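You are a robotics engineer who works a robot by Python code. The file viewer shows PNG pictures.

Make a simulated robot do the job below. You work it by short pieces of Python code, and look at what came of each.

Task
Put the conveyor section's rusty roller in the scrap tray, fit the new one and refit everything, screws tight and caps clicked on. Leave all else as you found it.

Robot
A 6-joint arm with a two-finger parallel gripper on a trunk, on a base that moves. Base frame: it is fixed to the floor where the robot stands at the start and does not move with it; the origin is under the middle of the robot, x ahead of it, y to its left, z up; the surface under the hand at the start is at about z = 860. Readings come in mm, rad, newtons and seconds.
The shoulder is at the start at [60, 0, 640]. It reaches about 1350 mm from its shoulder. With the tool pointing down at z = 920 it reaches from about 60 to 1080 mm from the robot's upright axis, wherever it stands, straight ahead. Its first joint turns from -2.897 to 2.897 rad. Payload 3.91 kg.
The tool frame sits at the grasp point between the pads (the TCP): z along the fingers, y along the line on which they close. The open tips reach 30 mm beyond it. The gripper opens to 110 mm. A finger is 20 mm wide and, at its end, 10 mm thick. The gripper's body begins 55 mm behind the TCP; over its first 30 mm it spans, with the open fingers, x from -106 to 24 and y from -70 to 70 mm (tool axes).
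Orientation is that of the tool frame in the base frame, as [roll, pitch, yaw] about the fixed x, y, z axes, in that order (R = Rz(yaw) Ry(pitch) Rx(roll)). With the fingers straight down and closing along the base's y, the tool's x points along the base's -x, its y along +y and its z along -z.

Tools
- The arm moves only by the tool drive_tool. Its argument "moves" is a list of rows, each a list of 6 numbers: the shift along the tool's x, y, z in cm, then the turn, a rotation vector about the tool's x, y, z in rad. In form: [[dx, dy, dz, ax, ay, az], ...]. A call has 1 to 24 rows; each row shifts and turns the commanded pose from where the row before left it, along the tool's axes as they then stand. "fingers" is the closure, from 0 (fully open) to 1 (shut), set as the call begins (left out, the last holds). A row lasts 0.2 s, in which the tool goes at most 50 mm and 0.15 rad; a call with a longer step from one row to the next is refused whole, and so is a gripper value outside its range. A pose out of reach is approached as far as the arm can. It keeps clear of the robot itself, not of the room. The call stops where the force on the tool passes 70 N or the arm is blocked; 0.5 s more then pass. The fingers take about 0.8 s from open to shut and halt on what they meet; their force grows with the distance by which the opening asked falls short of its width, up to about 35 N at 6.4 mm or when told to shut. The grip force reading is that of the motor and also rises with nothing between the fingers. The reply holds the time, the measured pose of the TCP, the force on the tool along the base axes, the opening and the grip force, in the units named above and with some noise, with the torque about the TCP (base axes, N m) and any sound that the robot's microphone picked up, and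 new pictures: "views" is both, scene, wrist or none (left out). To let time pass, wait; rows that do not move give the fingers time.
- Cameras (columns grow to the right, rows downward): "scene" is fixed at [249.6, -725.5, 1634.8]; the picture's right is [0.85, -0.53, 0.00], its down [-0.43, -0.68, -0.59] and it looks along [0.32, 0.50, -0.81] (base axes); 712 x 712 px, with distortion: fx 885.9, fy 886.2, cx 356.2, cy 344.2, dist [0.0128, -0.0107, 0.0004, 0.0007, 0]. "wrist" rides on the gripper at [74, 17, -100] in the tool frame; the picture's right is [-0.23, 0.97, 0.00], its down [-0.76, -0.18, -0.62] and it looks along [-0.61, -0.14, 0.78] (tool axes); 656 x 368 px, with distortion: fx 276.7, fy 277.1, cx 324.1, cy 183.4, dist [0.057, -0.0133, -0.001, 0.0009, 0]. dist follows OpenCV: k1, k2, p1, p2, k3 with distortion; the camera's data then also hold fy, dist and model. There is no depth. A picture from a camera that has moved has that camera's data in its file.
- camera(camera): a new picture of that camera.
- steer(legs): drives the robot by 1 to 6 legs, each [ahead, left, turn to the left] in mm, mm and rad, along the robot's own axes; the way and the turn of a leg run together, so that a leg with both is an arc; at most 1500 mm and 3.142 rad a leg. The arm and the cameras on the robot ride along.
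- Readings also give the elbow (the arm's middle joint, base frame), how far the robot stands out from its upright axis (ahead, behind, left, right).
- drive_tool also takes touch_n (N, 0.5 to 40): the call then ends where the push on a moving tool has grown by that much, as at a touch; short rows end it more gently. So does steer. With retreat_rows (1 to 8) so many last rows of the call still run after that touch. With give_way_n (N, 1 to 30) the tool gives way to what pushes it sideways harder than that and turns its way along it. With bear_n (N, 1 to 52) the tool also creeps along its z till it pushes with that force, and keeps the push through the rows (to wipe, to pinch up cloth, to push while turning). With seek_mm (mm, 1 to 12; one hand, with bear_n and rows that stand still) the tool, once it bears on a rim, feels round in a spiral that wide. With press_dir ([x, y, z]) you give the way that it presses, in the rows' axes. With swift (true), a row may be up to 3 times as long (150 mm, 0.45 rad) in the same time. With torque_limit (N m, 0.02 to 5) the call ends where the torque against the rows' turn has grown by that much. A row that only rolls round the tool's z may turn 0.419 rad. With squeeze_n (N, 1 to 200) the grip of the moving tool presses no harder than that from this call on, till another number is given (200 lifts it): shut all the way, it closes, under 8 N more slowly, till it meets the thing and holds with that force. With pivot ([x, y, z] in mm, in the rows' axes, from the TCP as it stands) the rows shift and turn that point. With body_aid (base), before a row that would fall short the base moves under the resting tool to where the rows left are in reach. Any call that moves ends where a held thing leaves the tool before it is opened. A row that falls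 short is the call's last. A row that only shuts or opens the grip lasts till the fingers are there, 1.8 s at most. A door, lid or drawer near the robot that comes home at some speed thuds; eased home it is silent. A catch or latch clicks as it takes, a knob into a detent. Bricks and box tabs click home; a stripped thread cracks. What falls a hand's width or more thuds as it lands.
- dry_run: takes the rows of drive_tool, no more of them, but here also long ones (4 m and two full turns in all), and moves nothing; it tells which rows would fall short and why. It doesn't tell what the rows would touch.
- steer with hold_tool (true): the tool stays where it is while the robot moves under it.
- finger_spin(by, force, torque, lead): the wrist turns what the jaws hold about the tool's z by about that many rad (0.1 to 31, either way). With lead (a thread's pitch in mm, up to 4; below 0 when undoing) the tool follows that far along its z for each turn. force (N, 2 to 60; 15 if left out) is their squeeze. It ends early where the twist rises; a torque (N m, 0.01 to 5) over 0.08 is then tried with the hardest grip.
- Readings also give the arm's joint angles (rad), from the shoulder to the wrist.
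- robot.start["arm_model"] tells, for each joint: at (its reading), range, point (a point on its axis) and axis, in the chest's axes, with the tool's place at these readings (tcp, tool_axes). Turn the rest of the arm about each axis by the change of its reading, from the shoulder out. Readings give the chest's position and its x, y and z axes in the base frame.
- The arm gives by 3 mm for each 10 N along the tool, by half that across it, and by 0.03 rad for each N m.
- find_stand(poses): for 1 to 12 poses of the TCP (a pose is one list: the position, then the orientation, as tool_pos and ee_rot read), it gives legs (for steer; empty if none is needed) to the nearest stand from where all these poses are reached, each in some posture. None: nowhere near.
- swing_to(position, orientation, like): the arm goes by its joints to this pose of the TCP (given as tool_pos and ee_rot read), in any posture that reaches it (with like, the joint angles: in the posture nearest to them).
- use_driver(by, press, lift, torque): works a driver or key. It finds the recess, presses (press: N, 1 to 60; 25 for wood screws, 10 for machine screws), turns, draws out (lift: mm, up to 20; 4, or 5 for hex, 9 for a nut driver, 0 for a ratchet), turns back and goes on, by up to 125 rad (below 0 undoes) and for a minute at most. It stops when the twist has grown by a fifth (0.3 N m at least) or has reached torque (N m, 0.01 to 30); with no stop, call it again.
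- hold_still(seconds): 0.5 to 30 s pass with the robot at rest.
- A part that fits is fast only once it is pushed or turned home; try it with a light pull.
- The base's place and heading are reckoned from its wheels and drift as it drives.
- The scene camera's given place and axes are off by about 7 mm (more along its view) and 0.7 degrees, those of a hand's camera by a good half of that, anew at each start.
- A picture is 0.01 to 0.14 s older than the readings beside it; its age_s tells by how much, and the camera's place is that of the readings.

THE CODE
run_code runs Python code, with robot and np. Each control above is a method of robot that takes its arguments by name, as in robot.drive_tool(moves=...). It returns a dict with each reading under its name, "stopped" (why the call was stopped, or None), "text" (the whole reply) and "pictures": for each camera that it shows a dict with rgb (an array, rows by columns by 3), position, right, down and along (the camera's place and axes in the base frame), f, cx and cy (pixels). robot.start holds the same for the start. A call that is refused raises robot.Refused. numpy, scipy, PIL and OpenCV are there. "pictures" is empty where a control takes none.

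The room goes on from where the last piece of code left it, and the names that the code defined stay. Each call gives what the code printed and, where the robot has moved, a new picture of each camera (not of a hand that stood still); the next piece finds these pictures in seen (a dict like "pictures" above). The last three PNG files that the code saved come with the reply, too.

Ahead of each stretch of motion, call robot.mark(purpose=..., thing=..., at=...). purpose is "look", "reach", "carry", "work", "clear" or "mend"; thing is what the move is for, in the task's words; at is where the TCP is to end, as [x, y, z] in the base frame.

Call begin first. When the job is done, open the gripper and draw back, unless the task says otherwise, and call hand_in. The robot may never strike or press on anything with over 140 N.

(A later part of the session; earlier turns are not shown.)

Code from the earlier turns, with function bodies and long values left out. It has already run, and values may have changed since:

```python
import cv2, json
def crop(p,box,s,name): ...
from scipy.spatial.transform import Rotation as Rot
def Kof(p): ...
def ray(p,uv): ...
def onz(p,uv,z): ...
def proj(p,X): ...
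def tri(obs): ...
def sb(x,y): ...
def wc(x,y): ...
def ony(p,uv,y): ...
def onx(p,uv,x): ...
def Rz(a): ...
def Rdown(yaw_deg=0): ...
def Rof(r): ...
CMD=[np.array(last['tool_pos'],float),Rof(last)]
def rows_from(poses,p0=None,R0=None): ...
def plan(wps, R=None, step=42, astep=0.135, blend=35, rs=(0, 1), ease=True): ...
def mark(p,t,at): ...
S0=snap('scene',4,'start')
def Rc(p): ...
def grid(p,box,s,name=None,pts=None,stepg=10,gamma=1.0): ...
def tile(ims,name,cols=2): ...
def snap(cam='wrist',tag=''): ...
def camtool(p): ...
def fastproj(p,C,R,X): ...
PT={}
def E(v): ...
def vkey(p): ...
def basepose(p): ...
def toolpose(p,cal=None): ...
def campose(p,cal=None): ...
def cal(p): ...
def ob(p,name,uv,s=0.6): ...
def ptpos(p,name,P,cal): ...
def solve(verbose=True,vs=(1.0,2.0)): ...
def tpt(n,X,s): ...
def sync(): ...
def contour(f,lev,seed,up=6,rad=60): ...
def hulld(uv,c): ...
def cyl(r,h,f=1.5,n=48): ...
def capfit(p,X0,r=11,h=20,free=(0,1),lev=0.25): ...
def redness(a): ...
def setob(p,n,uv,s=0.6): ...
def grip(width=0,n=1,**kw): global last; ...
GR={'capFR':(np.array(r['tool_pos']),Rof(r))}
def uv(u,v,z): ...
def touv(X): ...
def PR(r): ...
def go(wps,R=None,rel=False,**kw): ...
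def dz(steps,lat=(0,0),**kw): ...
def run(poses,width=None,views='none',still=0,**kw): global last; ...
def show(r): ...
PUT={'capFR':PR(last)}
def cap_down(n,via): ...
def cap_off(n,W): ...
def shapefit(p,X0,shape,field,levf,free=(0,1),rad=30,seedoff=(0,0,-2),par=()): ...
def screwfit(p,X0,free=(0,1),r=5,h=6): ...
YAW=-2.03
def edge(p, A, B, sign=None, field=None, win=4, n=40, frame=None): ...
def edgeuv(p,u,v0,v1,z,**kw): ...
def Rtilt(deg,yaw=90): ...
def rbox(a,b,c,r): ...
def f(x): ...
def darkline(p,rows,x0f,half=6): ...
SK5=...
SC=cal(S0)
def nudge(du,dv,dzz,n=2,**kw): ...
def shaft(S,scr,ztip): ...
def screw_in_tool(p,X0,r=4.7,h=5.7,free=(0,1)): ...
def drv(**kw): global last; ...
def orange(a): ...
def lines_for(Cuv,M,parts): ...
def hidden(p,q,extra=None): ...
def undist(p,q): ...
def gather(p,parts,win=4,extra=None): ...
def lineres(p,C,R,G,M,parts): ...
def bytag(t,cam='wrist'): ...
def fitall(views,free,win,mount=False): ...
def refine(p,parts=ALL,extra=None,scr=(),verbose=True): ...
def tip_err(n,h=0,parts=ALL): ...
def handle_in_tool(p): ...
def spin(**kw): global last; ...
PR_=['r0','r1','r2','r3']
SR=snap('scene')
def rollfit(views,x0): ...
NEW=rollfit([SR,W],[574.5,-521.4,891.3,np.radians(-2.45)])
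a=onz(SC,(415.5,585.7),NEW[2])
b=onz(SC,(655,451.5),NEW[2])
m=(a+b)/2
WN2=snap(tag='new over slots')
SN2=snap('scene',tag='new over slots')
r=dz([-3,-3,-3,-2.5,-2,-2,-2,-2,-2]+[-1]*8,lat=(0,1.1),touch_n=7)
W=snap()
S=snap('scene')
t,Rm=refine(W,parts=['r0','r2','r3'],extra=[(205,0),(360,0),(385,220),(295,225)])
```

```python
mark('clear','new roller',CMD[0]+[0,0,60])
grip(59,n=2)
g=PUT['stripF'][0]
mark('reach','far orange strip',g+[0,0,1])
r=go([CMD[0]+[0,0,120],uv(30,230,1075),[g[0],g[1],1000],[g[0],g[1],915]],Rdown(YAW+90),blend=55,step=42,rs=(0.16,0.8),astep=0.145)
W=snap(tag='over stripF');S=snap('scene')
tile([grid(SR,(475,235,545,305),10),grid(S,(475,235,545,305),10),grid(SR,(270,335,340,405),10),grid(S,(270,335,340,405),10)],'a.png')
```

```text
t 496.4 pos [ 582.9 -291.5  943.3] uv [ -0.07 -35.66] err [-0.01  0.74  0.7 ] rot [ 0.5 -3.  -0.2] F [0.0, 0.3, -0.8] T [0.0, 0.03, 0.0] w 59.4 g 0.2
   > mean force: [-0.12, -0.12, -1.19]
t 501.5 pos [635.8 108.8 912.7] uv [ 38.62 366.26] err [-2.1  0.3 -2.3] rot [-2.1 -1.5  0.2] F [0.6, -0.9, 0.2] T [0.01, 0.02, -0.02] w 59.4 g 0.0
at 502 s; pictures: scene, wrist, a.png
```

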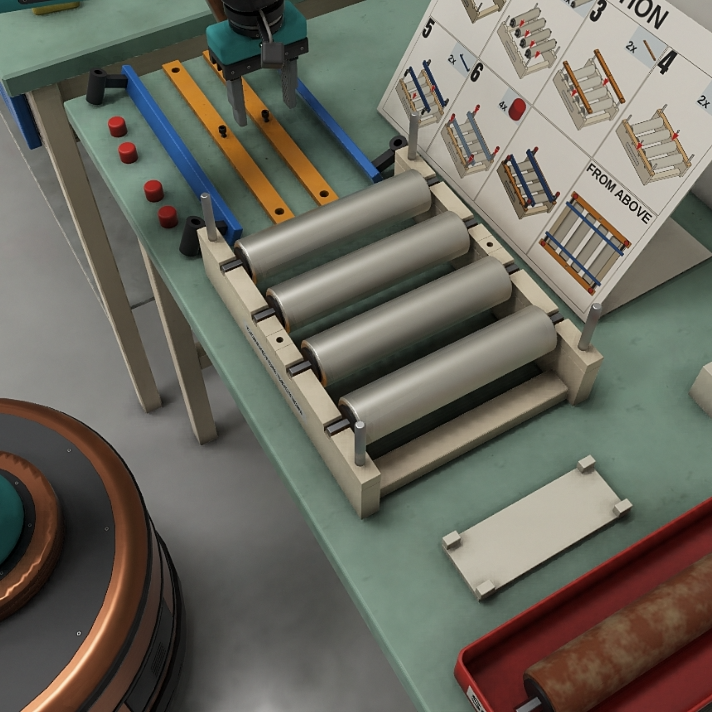

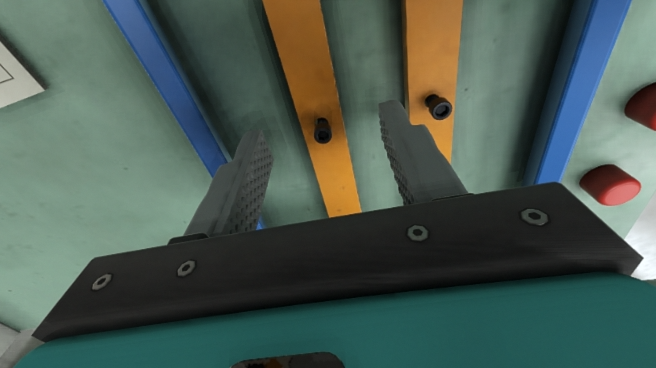

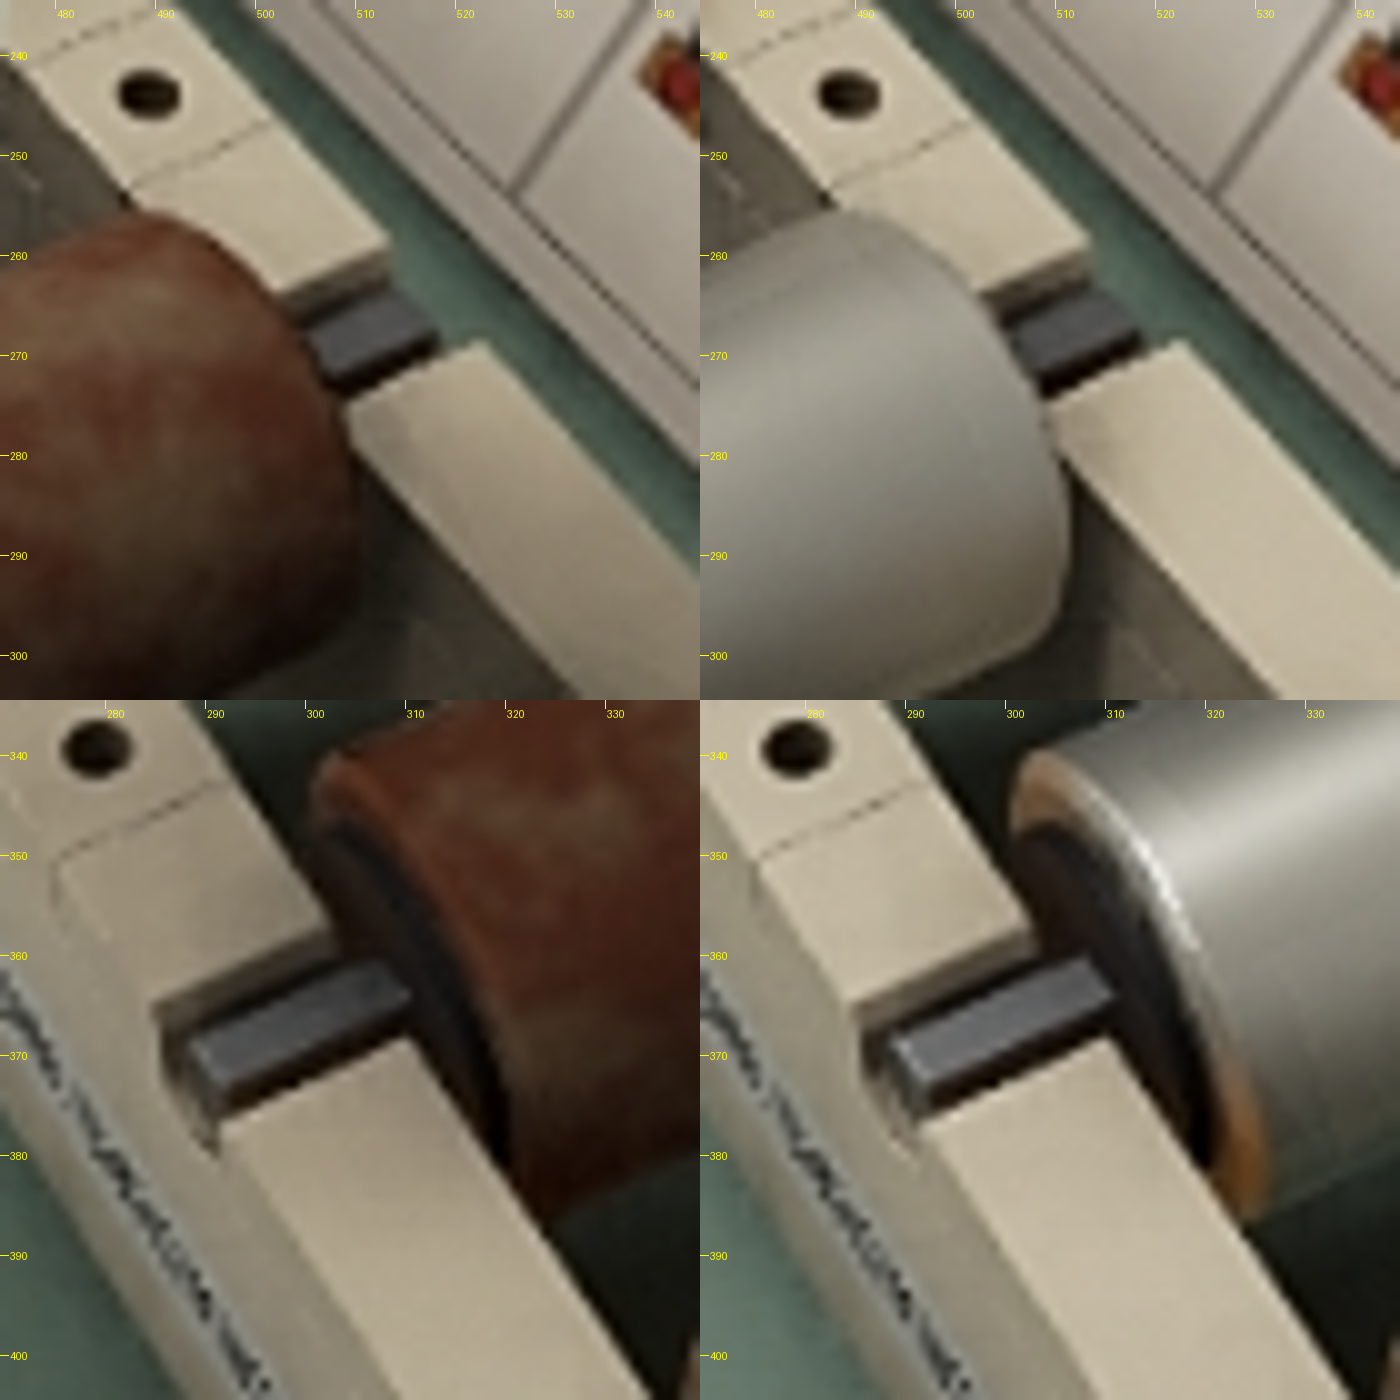

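```python
g=(PUT['stripF'][0]+bytag('stripF put')['tp'])/2
r=go([[g[0],g[1],891.0]],PUT['stripF'][1],rel=True,step=7,width=36,touch_n=5)
r=grip(0);assert 21<r['gripper_width']<26
G2=PR(r);WG=snap(tag='stripF regrip')
mark('carry','far orange strip',GR['stripF'][0])
dz([3,8,15])
r=go([CMD[0]+[0,0,135],uv(124.8,20,1052),uv(124.8,-0.3,1052),uv(124.8,-0.3,1036)],Rdown(YAW+90),blend=35,step=40)
W=snap(tag='stripF over');S=snap('scene',tag='stripF over')
STRIP=[(245,0),(330,0),(358,218),(320,222)]
t,Rm=refine(W,parts=PR_,extra=STRIP);print(touv(t))
U=bytag('stripF up');tu,Ru=refine(U,parts=PR_,extra=STRIP);print('up',touv(tu),Rot.from_matrix(Rm@Ru.T).as_rotvec()*1000)
tile([grid(U,(290,110,350,170),8),grid(W,(290,110,350,170),8),grid(S,(385,80,445,140),8),grid(S,(575,270,635,330),8)],'a.png')
```

```text
t 503.0 pos [639.3 108.2 891.9] uv [ 42.14 365.78] err [-0.45  0.   -1.4 ] rot [-3.   0.5  0.2] F [0.4, -1.0, -0.1] T [-0.01, 0.01, -0.01] w 36.3 g 0.0
t 503.5 pos [638.9 108.2 891.9] uv [ 41.74 365.77] err [-0.85  0.   -1.4 ] rot [-3.   0.5  0.2] F [0.5, -0.4, 0.2] T [-0.1, -0.04, -0.01] w 23.8 g 34.3
   > mean force: [0.58, -0.46, 0.5]
t 504.6 pos [637.9 109.6 917.7] uv [ 40.69 367.13] err [-1.85  1.4  -1.6 ] rot [-1.9  2.7 -0.8] F [-0.3, 1.4, -2.2] T [-0.02, 0.0, 0.03] w 23.8 g 34.4
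t 508.4 pos [ 709.4 -261.1 1036.2] uv [125.27  -0.8 ] err [ 0.45 -0.52  0.2 ] rot [ 0.1  1.6 -0.8] F [0.3, -0.4, -2.5] T [0.02, -0.01, 0.02] w 23.8 g 34.8
  refine [ 0.01  0.15  0.36  1.49 -0.08  0.92] {'r11': (37, -0.0), 'r20': (59, 0.0), 'r21': (52, -0.0), 'r30': (50, 0.1), 'r31': (10, 1.2)}
[ 125.27   -0.65 1036.56]
  refine [ 0.02  0.53  0.41 -0.38  1.6  -1.26] {'r11': (40, -0.0), 'r20': (51, 0.0), 'r21': (48, 0.0), 'r30': (50, -0.1), 'r31': (9, 1.2)}
up [ 123.77   -0.33 1017.51] [2.02 2.51 1.18]
at 509 s; pictures: scene, wrist, a.png
```

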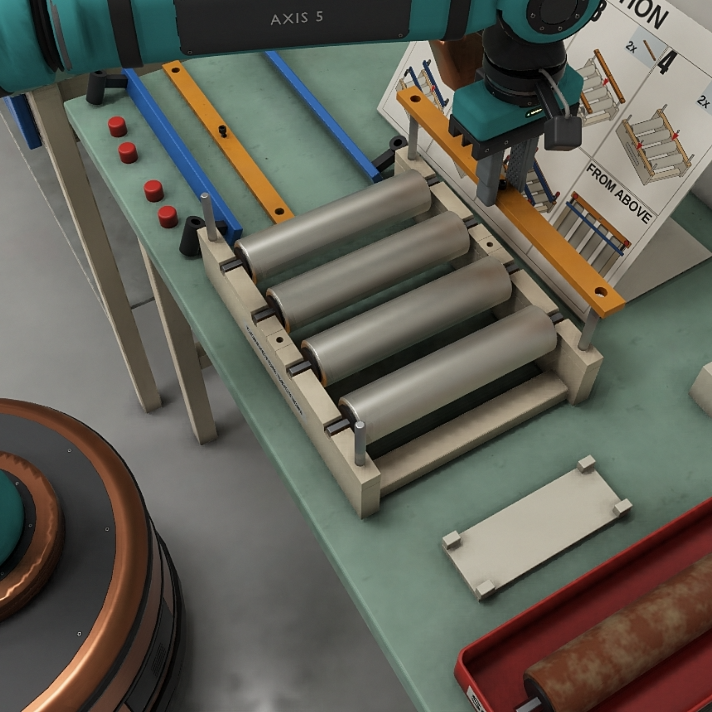

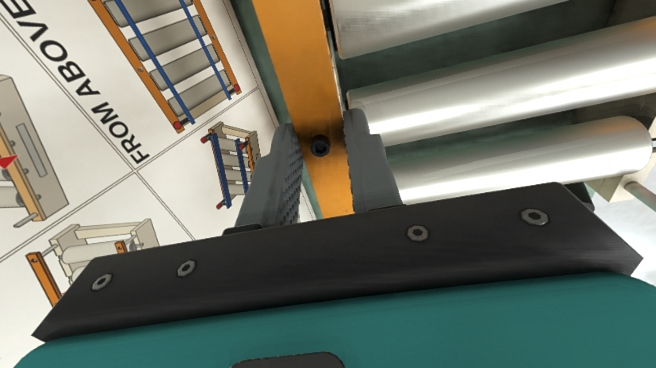

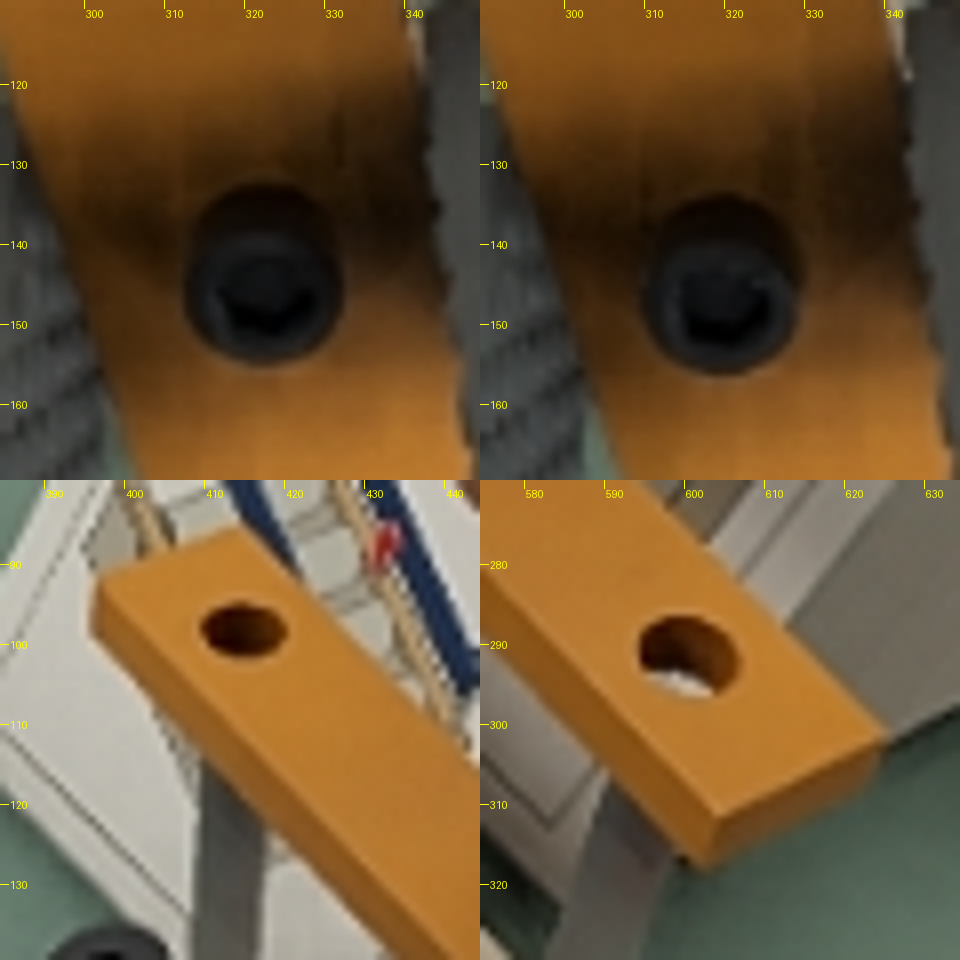

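```python
def blob(p,q,rad=9,dark=True,field=None,frac=0.5):
    a=p['rgb'].astype(float);f=(a[...,0]*0.5+a[...,1]) if field is None else field
    x,y=int(round(q[0])),int(round(q[1]));w=f[y-rad:y+rad+1,x-rad:x+rad+1]
    yy,xx=np.mgrid[-rad:rad+1,-rad:rad+1];ring=np.median(w[(np.hypot(xx,yy)>rad-1.5)&(np.hypot(xx,yy)<=rad)])
    c=contour(-f,-ring*frac,q,rad=rad+3) if dark else contour(f,ring*frac,q,rad=rad+3)
    hull=cv2.convexHull(c.astype(np.float32));el=cv2.fitEllipse(c.astype(np.float32));return np.array(el[0]),el[1]
Su=bytag('stripF up','scene')
POST={}
tile([grid(SR,(x-10,y-10,x+10,y+10),20,stepg=5) for x,y in((204,196),(359,425),(414,113),(596,306))]+[grid(S,(x-10,y-10,x+10,y+10),20,stepg=5) for x,y in((415,98),(600,291),(414,113),(596,306))],'a.png',cols=4)
zt=t[2]-21.7
print([touv(onz(SC,q,zt)) for q in((414.9,98.2),(600.6,291.6))])
print([touv(onz(SC,q,995.5)) for q in((413.8,113),(596.5,305.6))])
```

```text
[array([ 124.51,  154.97, 1014.86]), array([ 124.59, -154.51, 1014.86])]
[array([124.06, 154.56, 995.5 ]), array([ 124.72, -155.26,  995.5 ])]
at 509 s; pictures: a.png
```

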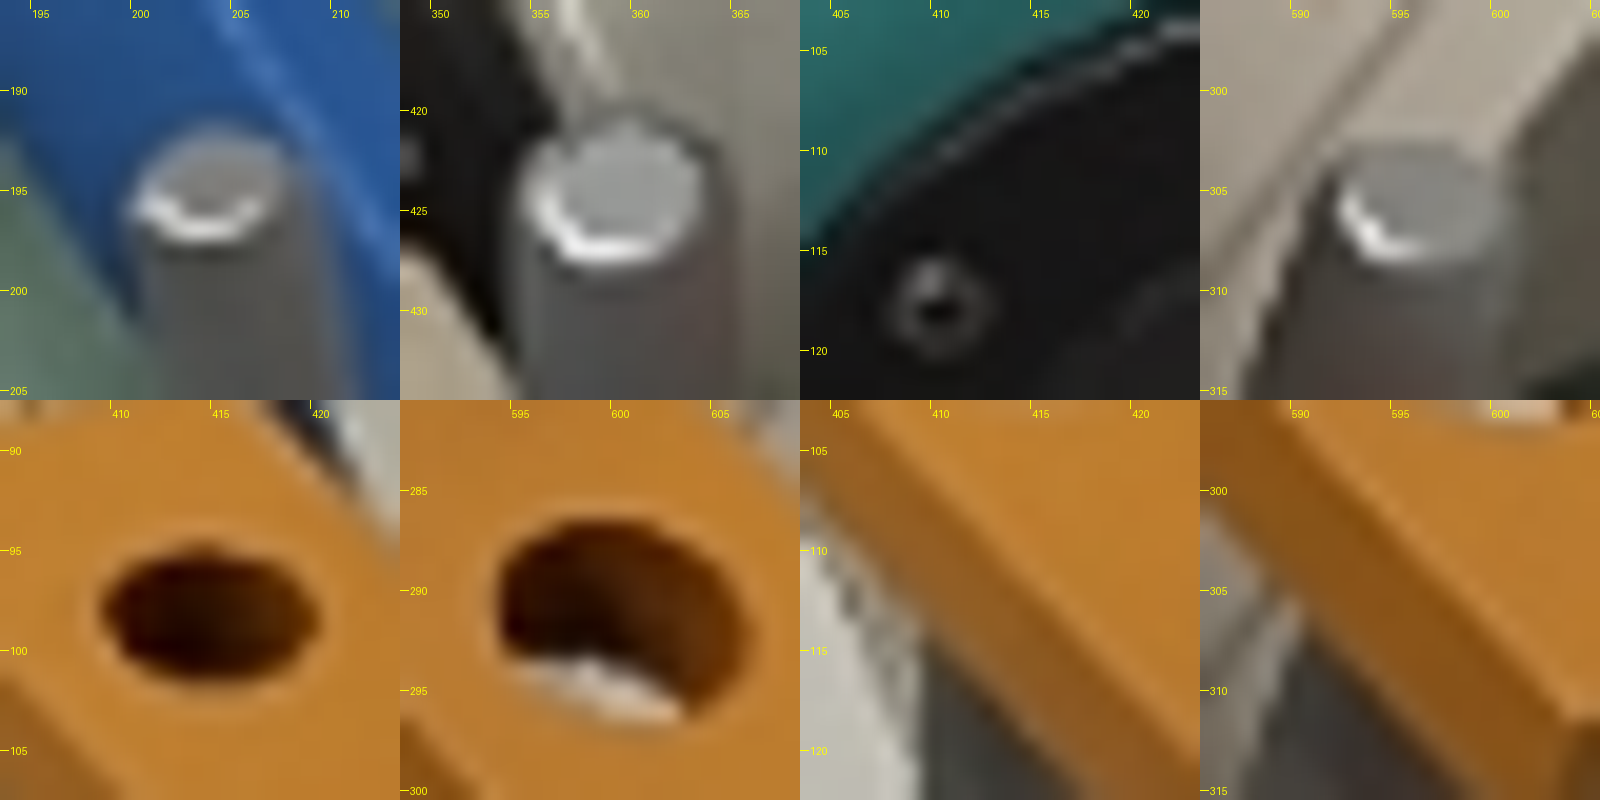

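```python
r=dz([-3,-3,-2,-2,-2,-3,-4]+[-5]*8+[-3,-3,-2,-2,-1.5,-1.5,-1,-1,-1],lat=(-0.2,-0.3),touch_n=7)
W=snap();S=snap('scene')
t,Rm=refine(W,parts=PR_,extra=STRIP);print(touv(t))
tile([grid(bytag('stripF gripped'),(290,110,350,170),8),grid(W,(290,110,350,170),8),grid(S,(385,110,445,170),8),grid(S,(560,310,620,370),8)],'a.png')
```

```text
t 514.1 pos [ 709.8 -259.7  963.9] uv [125.62   0.61] err [1.05 1.18 0.  ] rot [-1.9  1.7 -0.8] F [0.5, -2.0, -1.0] T [-0.33, 0.04, 0.08] w 23.8 g 34.8
   > stopped in row 24: the force on the tool changed by as much as was asked; the commanded pose now lies on the row's line, as far along as the tool got
  refine [-0.05 -2.06  0.98  1.66  1.    0.11] {'r11': (32, -0.1), 'r20': (39, 0.2), 'r21': (11, 0.1), 'r30': (13, -0.1)}
[125.65  -1.45 964.88]
at 514 s; pictures: scene, wrist, a.png
```

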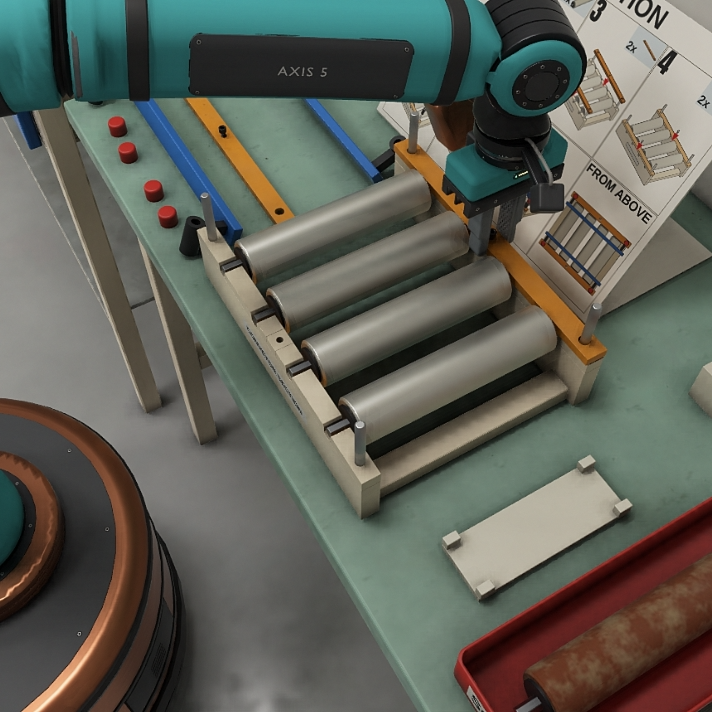

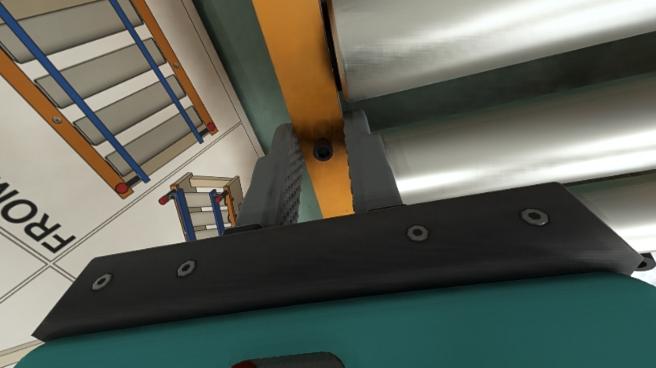

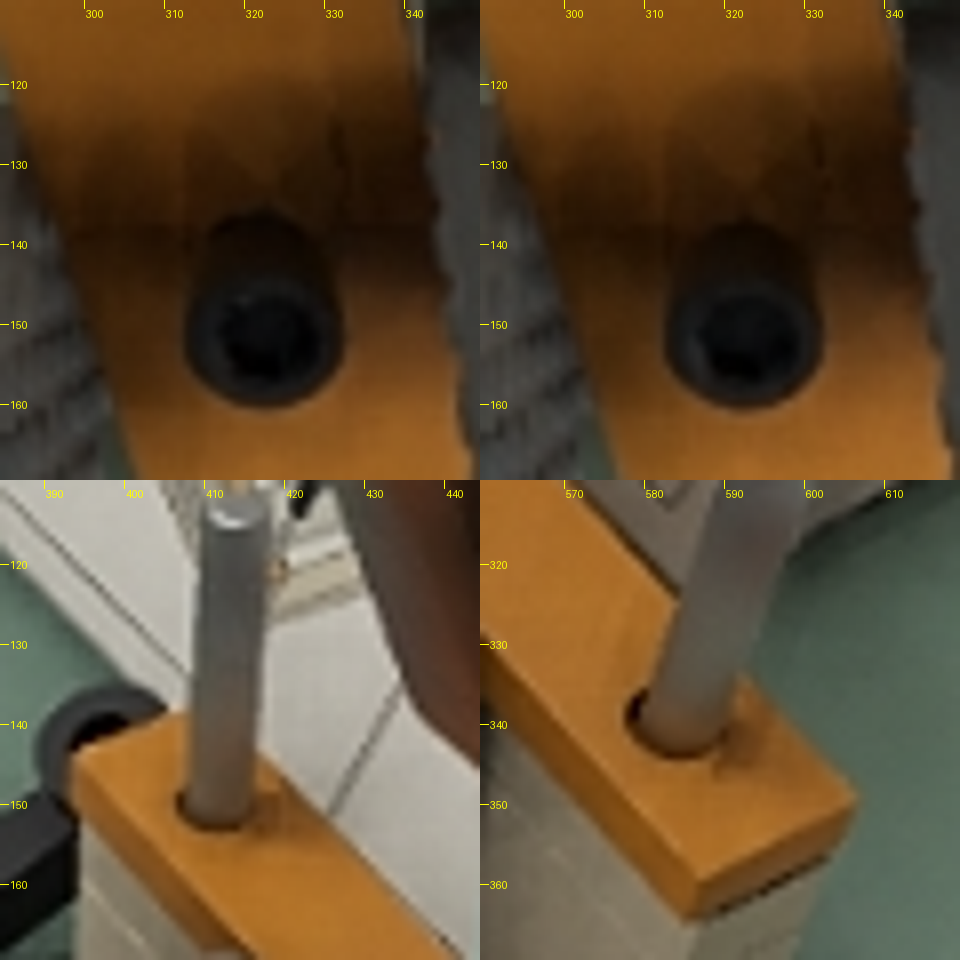

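```python
grip(32,n=2)
mark('reach','far screw',[709.1,-260.3,977.6])
d=np.array([124.8,-0.2,977.6])-touv(t);p=CMD[0].copy();R=CMD[1].copy();e=Rz(np.radians(YAW))@d
r=run([(p+e*k,R) for k in (.35,.75,1)])
W=snap();S=snap('scene');t,Rm=refine(W,parts=['stripF']+PR_);print(touv(t))
tile([grid(W,(290,110,350,170),8),grid(S,(465,205,525,265),8),grid(S,(385,110,445,170),8),grid(S,(560,310,620,370),8)],'a.png')
```

```text
t 514.9 pos [ 710.9 -258.6  963.6] uv [126.68   1.75] err [ 2.15  2.28 -0.3 ] rot [-1.9  1.7 -0.8] F [0.2, -0.1, -0.3] T [-0.01, 0.03, -0.01] w 31.8 g 0.2
   > mean force: [-0.36, -0.76, -0.4]
t 515.8 pos [ 707.2 -259.7  976.9] uv [123.02   0.52] err [-0.74 -0.09  0.28] rot [-1.9  1.7 -0.8] F [0.3, -0.3, -0.8] T [0.02, 0.02, 0.04] w 31.8 g 0.0
  refine [ 0.21 -0.92  0.5   2.64  1.35  0.27] {'Fui': (23, -0.2), 'Fuo': (21, 0.2), 'r11': (38, -0.1), 'r20': (41, 0.1), 'r21': (35, 0.0), 'r30': (17, -0.0)}
[123.26  -0.39 977.4 ]
at 516 s; pictures: scene, wrist, a.png
```

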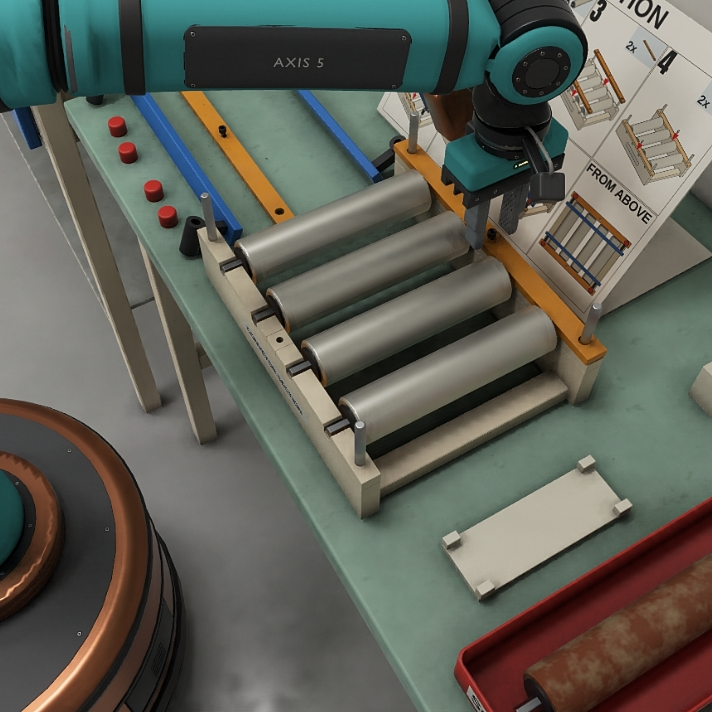

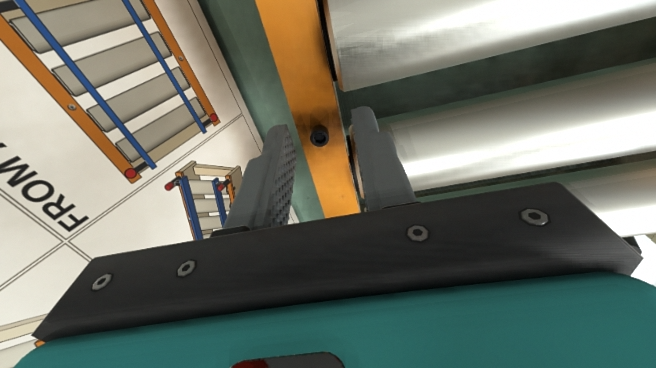

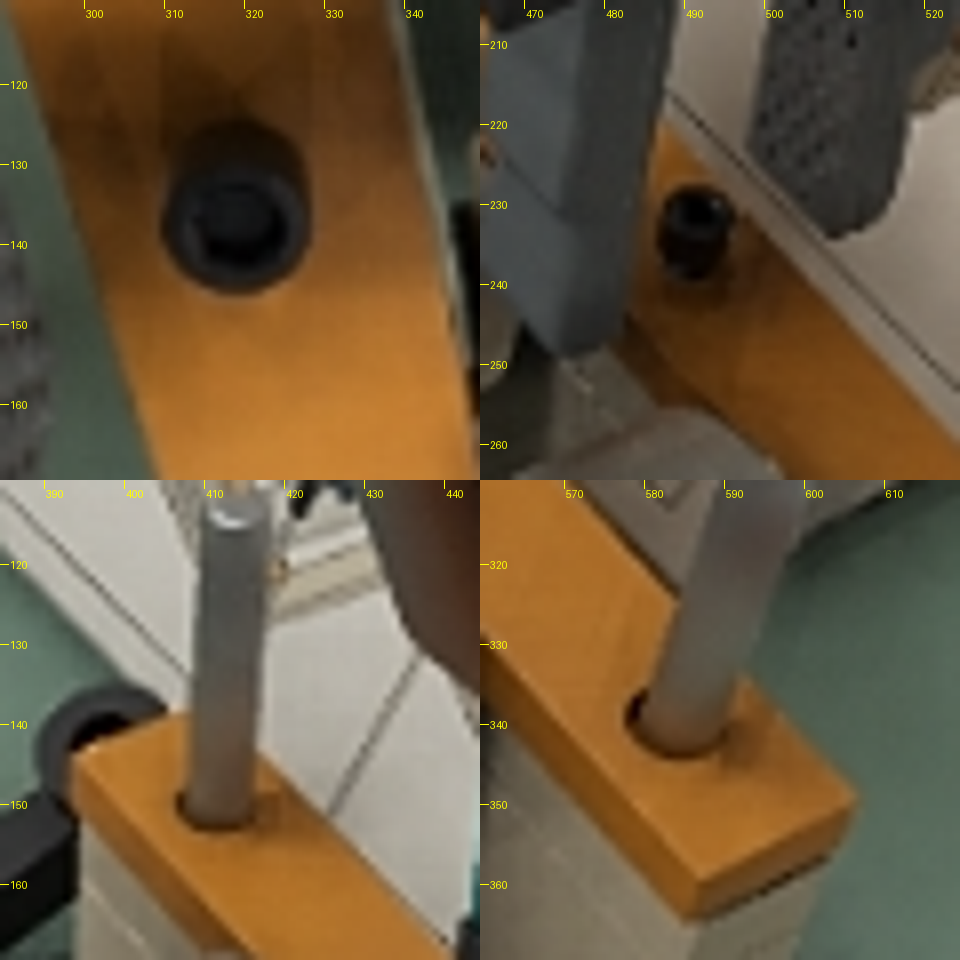

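```python
r=nudge(1.3,0.2,0,n=1,width=20)
mark('work','far screw',CMD[0]+[0,0,-4])
r=spin(by=31,force=15,lead=1.0)
W=snap();S=snap('scene')
tile([grid(W,(290,110,350,170),10),grid(S,(465,205,525,265),10)],'a.png')
```

```text
t 516.5 pos [ 708.7 -258.7  975. ] uv [124.49   1.57] err [-0.55  0.75 -1.62] rot [ 0.1  3.6 -0.8] F [-1.1, 0.1, -0.5] T [0.02, 0.03, -0.01] w 20.1 g 0.1
t 582.2 pos [ 710.1 -259.5  974. ] uv [125.92   0.82] err [0. 0. 0.] rot [0. 0. 0.] F [0.6, -0.9, 0.7] T [0.01, 0.0, 0.02] w 15.5 g 0.0
   > mean force: [-0.29, 0.12, -0.36]
   > fingers rolled: 23.387
   > strokes: 8
tool z [   4.39   -3.11 -999.99] yaw -173.41098535599554 [0.38, 0.169, 0.0, 1.548, 0.0, 1.415, 2.646]
at 582 s; pictures: scene, wrist, a.png
```

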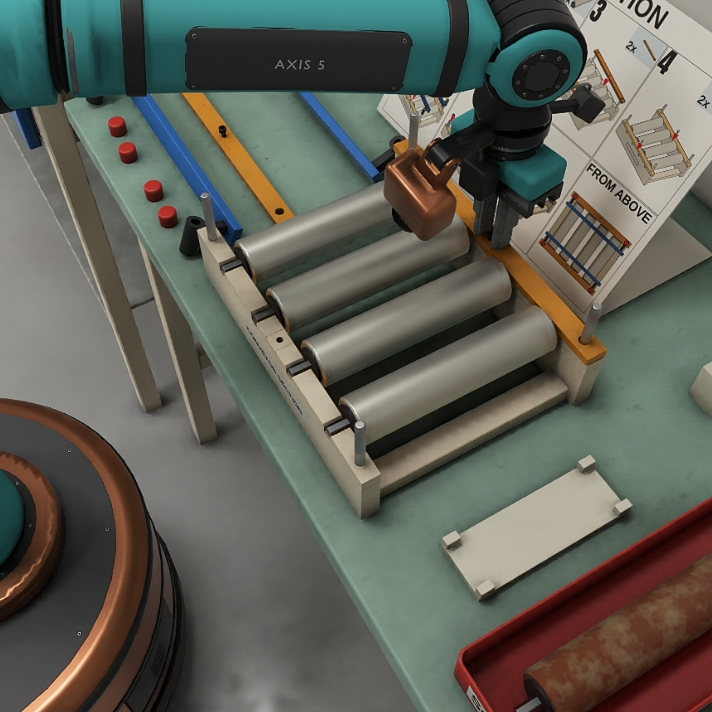

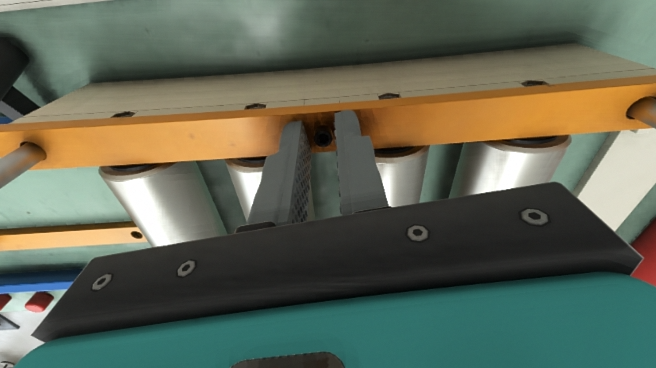

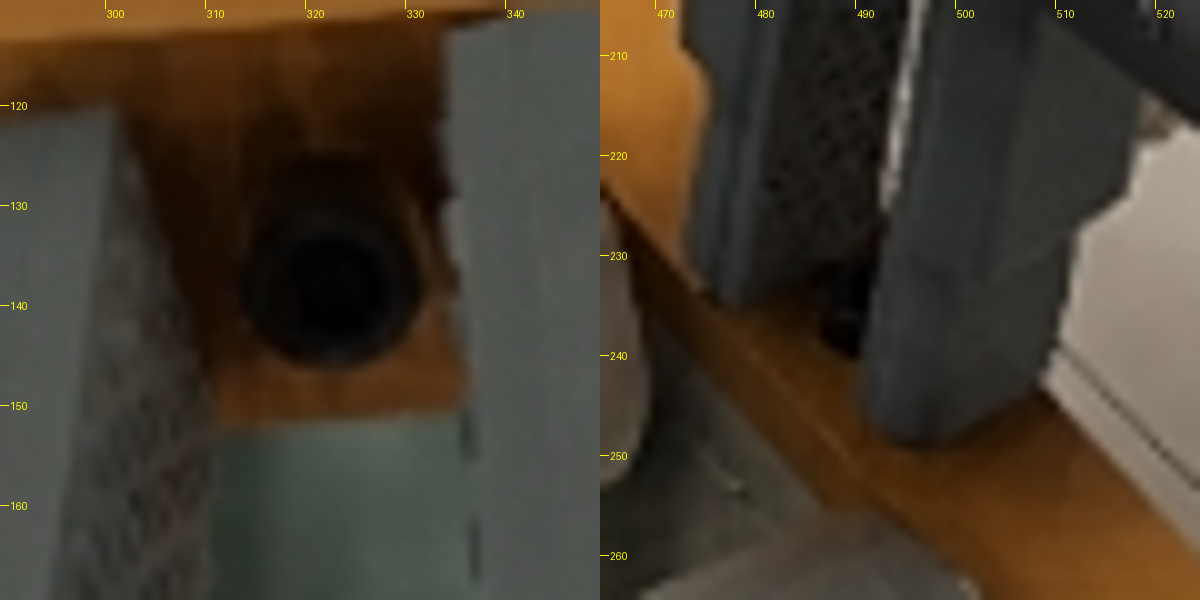

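```python
r=spin(by=12,force=15,lead=1.0)
W=snap();S=snap('scene')
tile([grid(W,(290,110,350,170),10),grid(S,(465,205,525,265),10)],'a.png')
```

```text
t 628.4 pos [ 709.2 -259.6  973.8] uv [125.02   0.69] err [0. 0. 0.] rot [0. 0. 0.] F [-0.3, -0.1, -0.5] T [0.0, 0.03, 0.01] w 15.6 g 0.1
   > mean force: [-0.14, -0.23, -0.39]
   > fingers rolled: 8.238
   > strokes: 6
   > stopped: it turns too hard, or the strokes slip, at about 0.15 N m
tool z [  10.5     5.01 -999.93] yaw -59.564271463500965 [0.384, 0.168, 0.0, 1.552, 0.009, 1.41, 0.654]
at 628 s; pictures: scene, wrist, a.png
```

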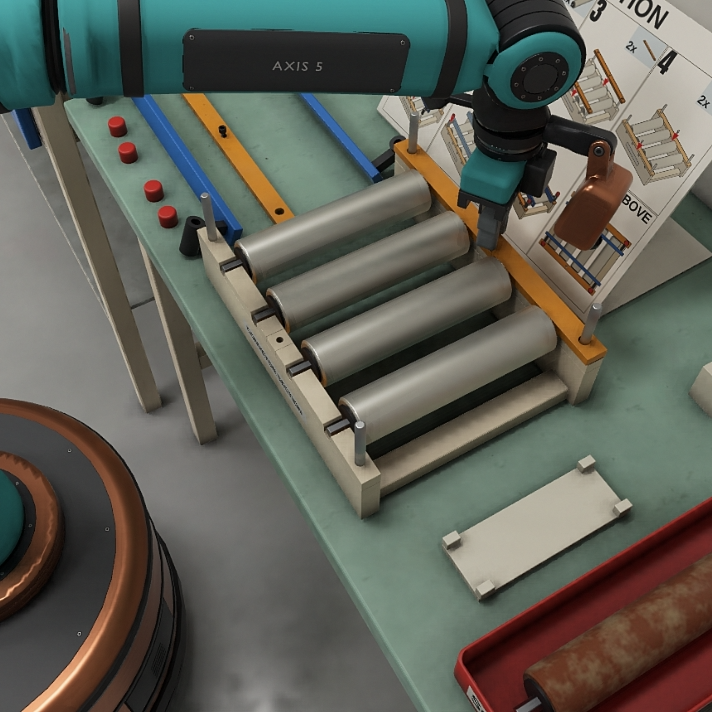

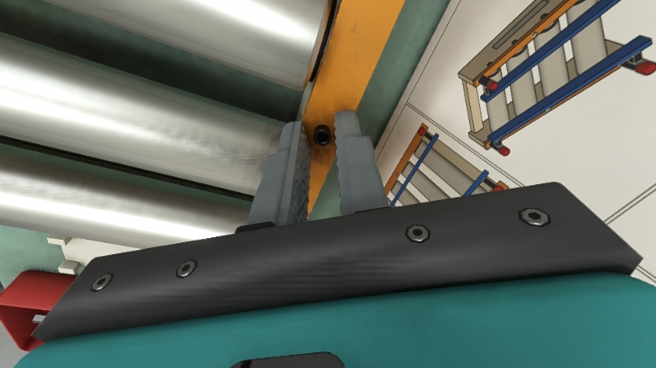

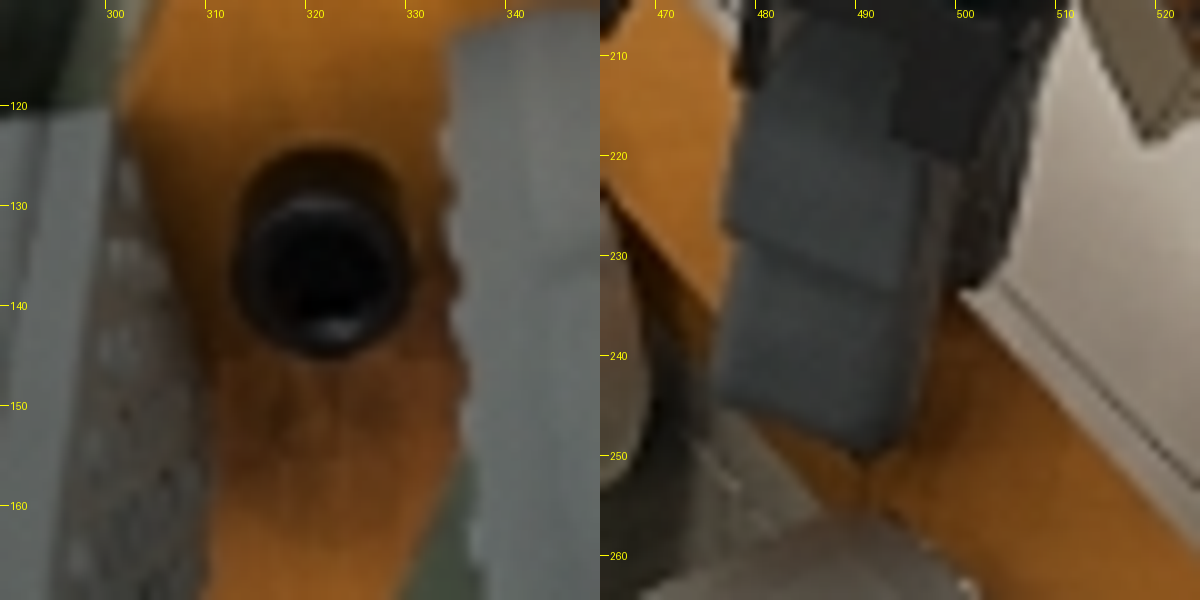

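```python
mark('clear','far screw',CMD[0]+[0,0,40])
g=(PUT['stripN'][0]+bytag('stripN put')['tp'])/2
dz([4,12],width=20)
mark('reach','near orange strip',[g[0],g[1],891.3])
r=go([CMD[0]+[0,0,75],uv(0,230,1075),[g[0],g[1],1010],[g[0],g[1],912]],Rdown(YAW+90),blend=55,step=42,rs=(0.03,0.85),astep=0.148,width=37)
W=snap(tag='over stripN');S=snap('scene')
print(screwfit(S,PT['scrF'],free=(0,1),r=4.72,h=5.6),screwfit(S0,PT['scrF'],free=(0,1),r=4.72,h=5.6))
tile([grid(SK5,(475,220,505,250),20),grid(S,(475,220,505,250),20),grid(SK5,(565,325,615,375),12),grid(S,(565,325,615,375),12)],'a.png')
```

```text
t 629.4 pos [ 707.6 -260.7  990.9] uv [123.46  -0.46] err [-1.6 -1.1  1.1] rot [0. 0. 0.] F [0.6, -0.4, 0.1] T [-0.02, -0.03, 0.01] w 19.6 g 0.1
t 635.1 pos [577.3 111.1 912.5] uv [-19.93 366.49] err [ 0.35 -0.95  0.5 ] rot [-4.   0.7 -1.8] F [0.5, -0.1, 1.5] T [0.01, 0.01, 0.0] w 36.4 g 0.0
(array([ 709.09, -260.42,  947.03,    4.72,    5.6 ]), array([491.34, 233.78]), 0.08) (array([ 708.71, -260.49,  947.03,    4.72,    5.6 ]), array([491.08, 233.97]), 0.1)
at 635 s; pictures: scene, wrist, a.png
```

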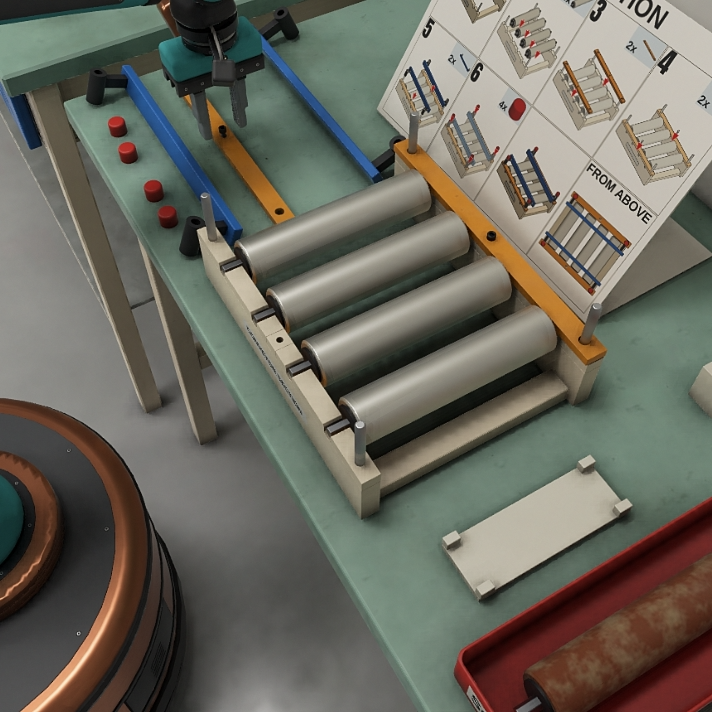

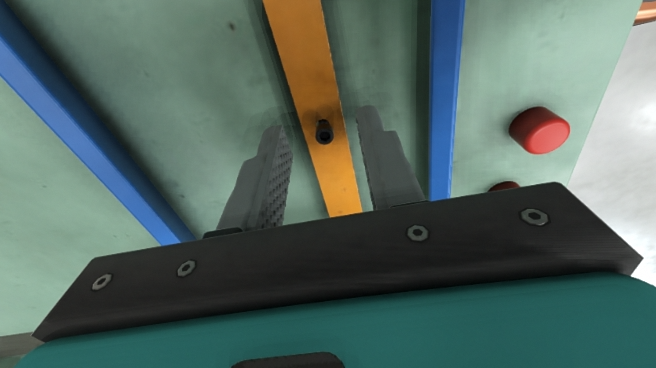

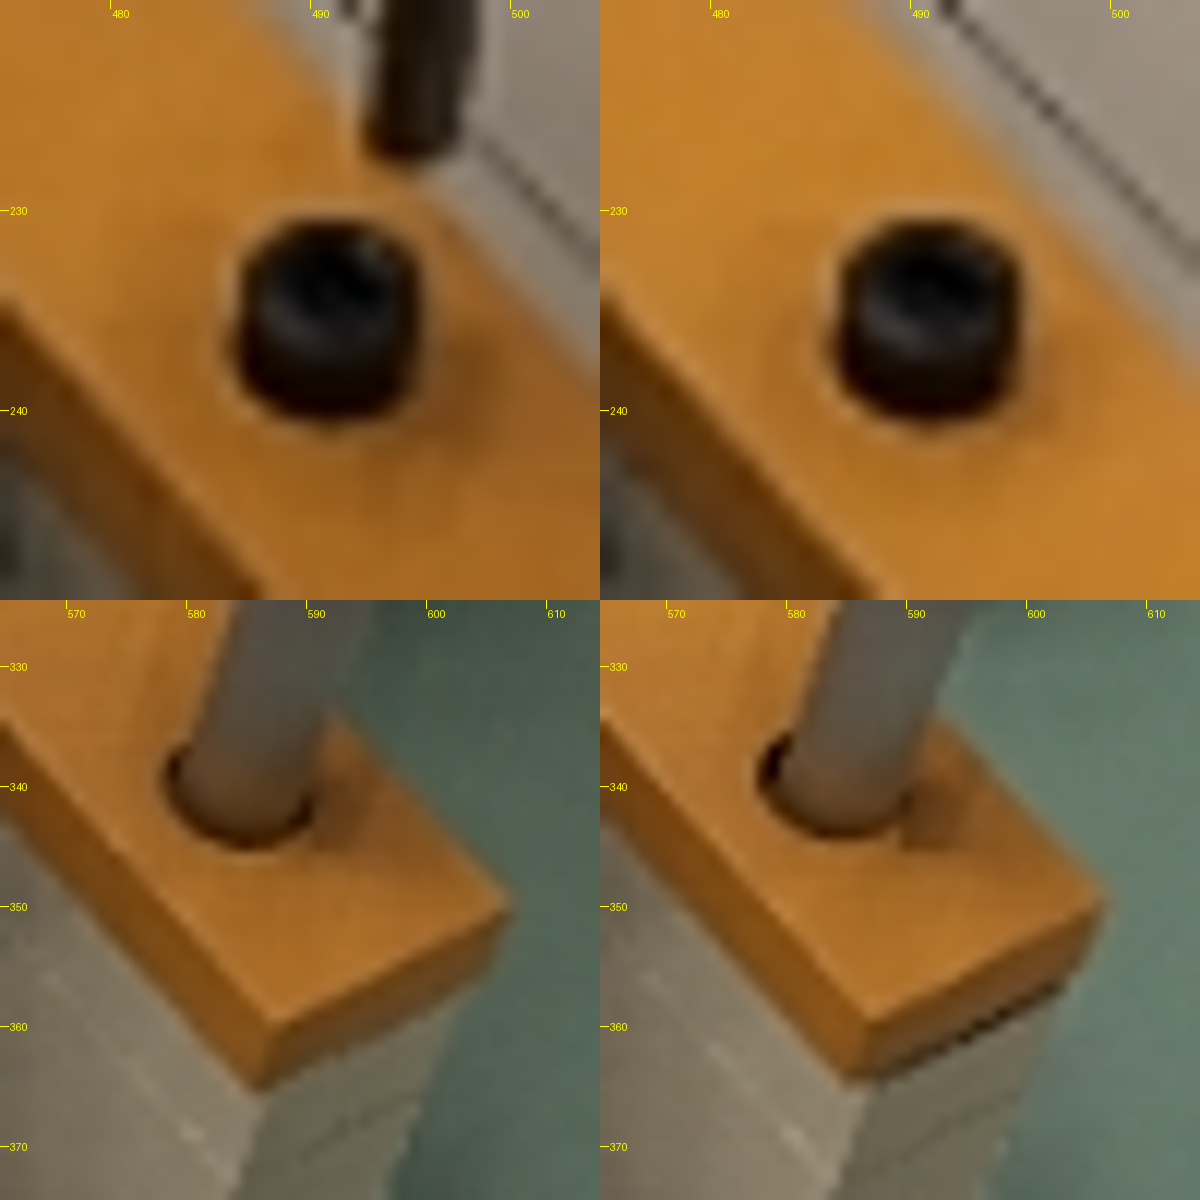

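```python
r=go([[g[0],g[1],891.5]],PUT['stripN'][1],rel=True,step=7,touch_n=5)
r=grip(0);assert 21<r['gripper_width']<26
G2=PR(r);WG=snap(tag='stripN regrip')
mark('carry','near orange strip',GR['stripN'][0])
dz([3,8,15])
r=go([CMD[0]+[0,0,135],uv(-124.8,20,1052),uv(-124.8,-0.5,1052),uv(-124.8,-0.5,1036)],Rdown(YAW+90),blend=35,step=40)
W=snap(tag='stripN over');S=snap('scene',tag='stripN over')
t,Rm=refine(W,parts=PR_+['stripF'],extra=STRIP);print(touv(t))
U=bytag('stripN up');tu,Ru=refine(U,parts=PR_,extra=STRIP);print('up',touv(tu),Rot.from_matrix(Rm@Ru.T).as_rotvec()*1000)
tile([grid(U,(290,110,350,170),8),grid(W,(290,110,350,170),8),grid(S,(180,160,220,200),12,stepg=5),grid(S,(340,395,380,435),12,stepg=5)],'a.png')
```

```text
t 636.5 pos [577.3 111.1 891.9] uv [-19.93 366.49] err [ 0.7 -1.9  0.9] rot [ 3.1  2.5 -4.8] F [0.7, 0.2, 0.6] T [0.02, -0.01, -0.03] w 36.4 g 0.1
t 637.1 pos [577.  111.  891.6] uv [-20.22 366.38] err [ 0.4 -2.   0.6] rot [ 3.1  2.5 -4.8] F [0.6, 0.2, -0.4] T [-0.08, -0.08, -0.03] w 23.7 g 34.7
   > mean force: [0.29, 0.08, -0.09]
t 638.3 pos [576.4 111.3 916.4] uv [-20.84 366.65] err [-0.2 -1.7 -0.6] rot [ 3.2  4.7 -4.8] F [-0.4, -0.2, -2.7] T [0.0, 0.04, 0.0] w 23.7 g 35.2
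t 642.4 pos [ 459.6 -253.1 1035.3] uv [-124.65   -1.65] err [ 0.11 -1.16 -0.7 ] rot [ 1.1  2.6 -2.8] F [0.5, 0.1, -2.7] T [-0.01, -0.03, 0.01] w 23.7 g 34.5
  refine [ 0.12 -0.65  0.32  1.65 -0.34 -1.22] {'Fui': (28, -0.0), 'Fuo': (23, -0.0), 'r01': (5, -0.0), 'r10': (49, -0.0), 'r11': (56, -0.0), 'r20': (55, 0.1), 'r21': (38, -0.1), 'r30': (30, 0.0)}
[-124.51   -2.3  1035.62]
  refine [-0.05 -2.15  2.58  0.7  -2.48  0.41] {'r10': (43, -0.0), 'r11': (58, -0.1), 'r20': (51, 0.1), 'r21': (40, -0.0), 'r30': (31, 0.1)}
up [-126.25   -0.46 1019.18] [ 1.23  9.33 -2.61]
at 642 s; pictures: scene, wrist, a.png
```

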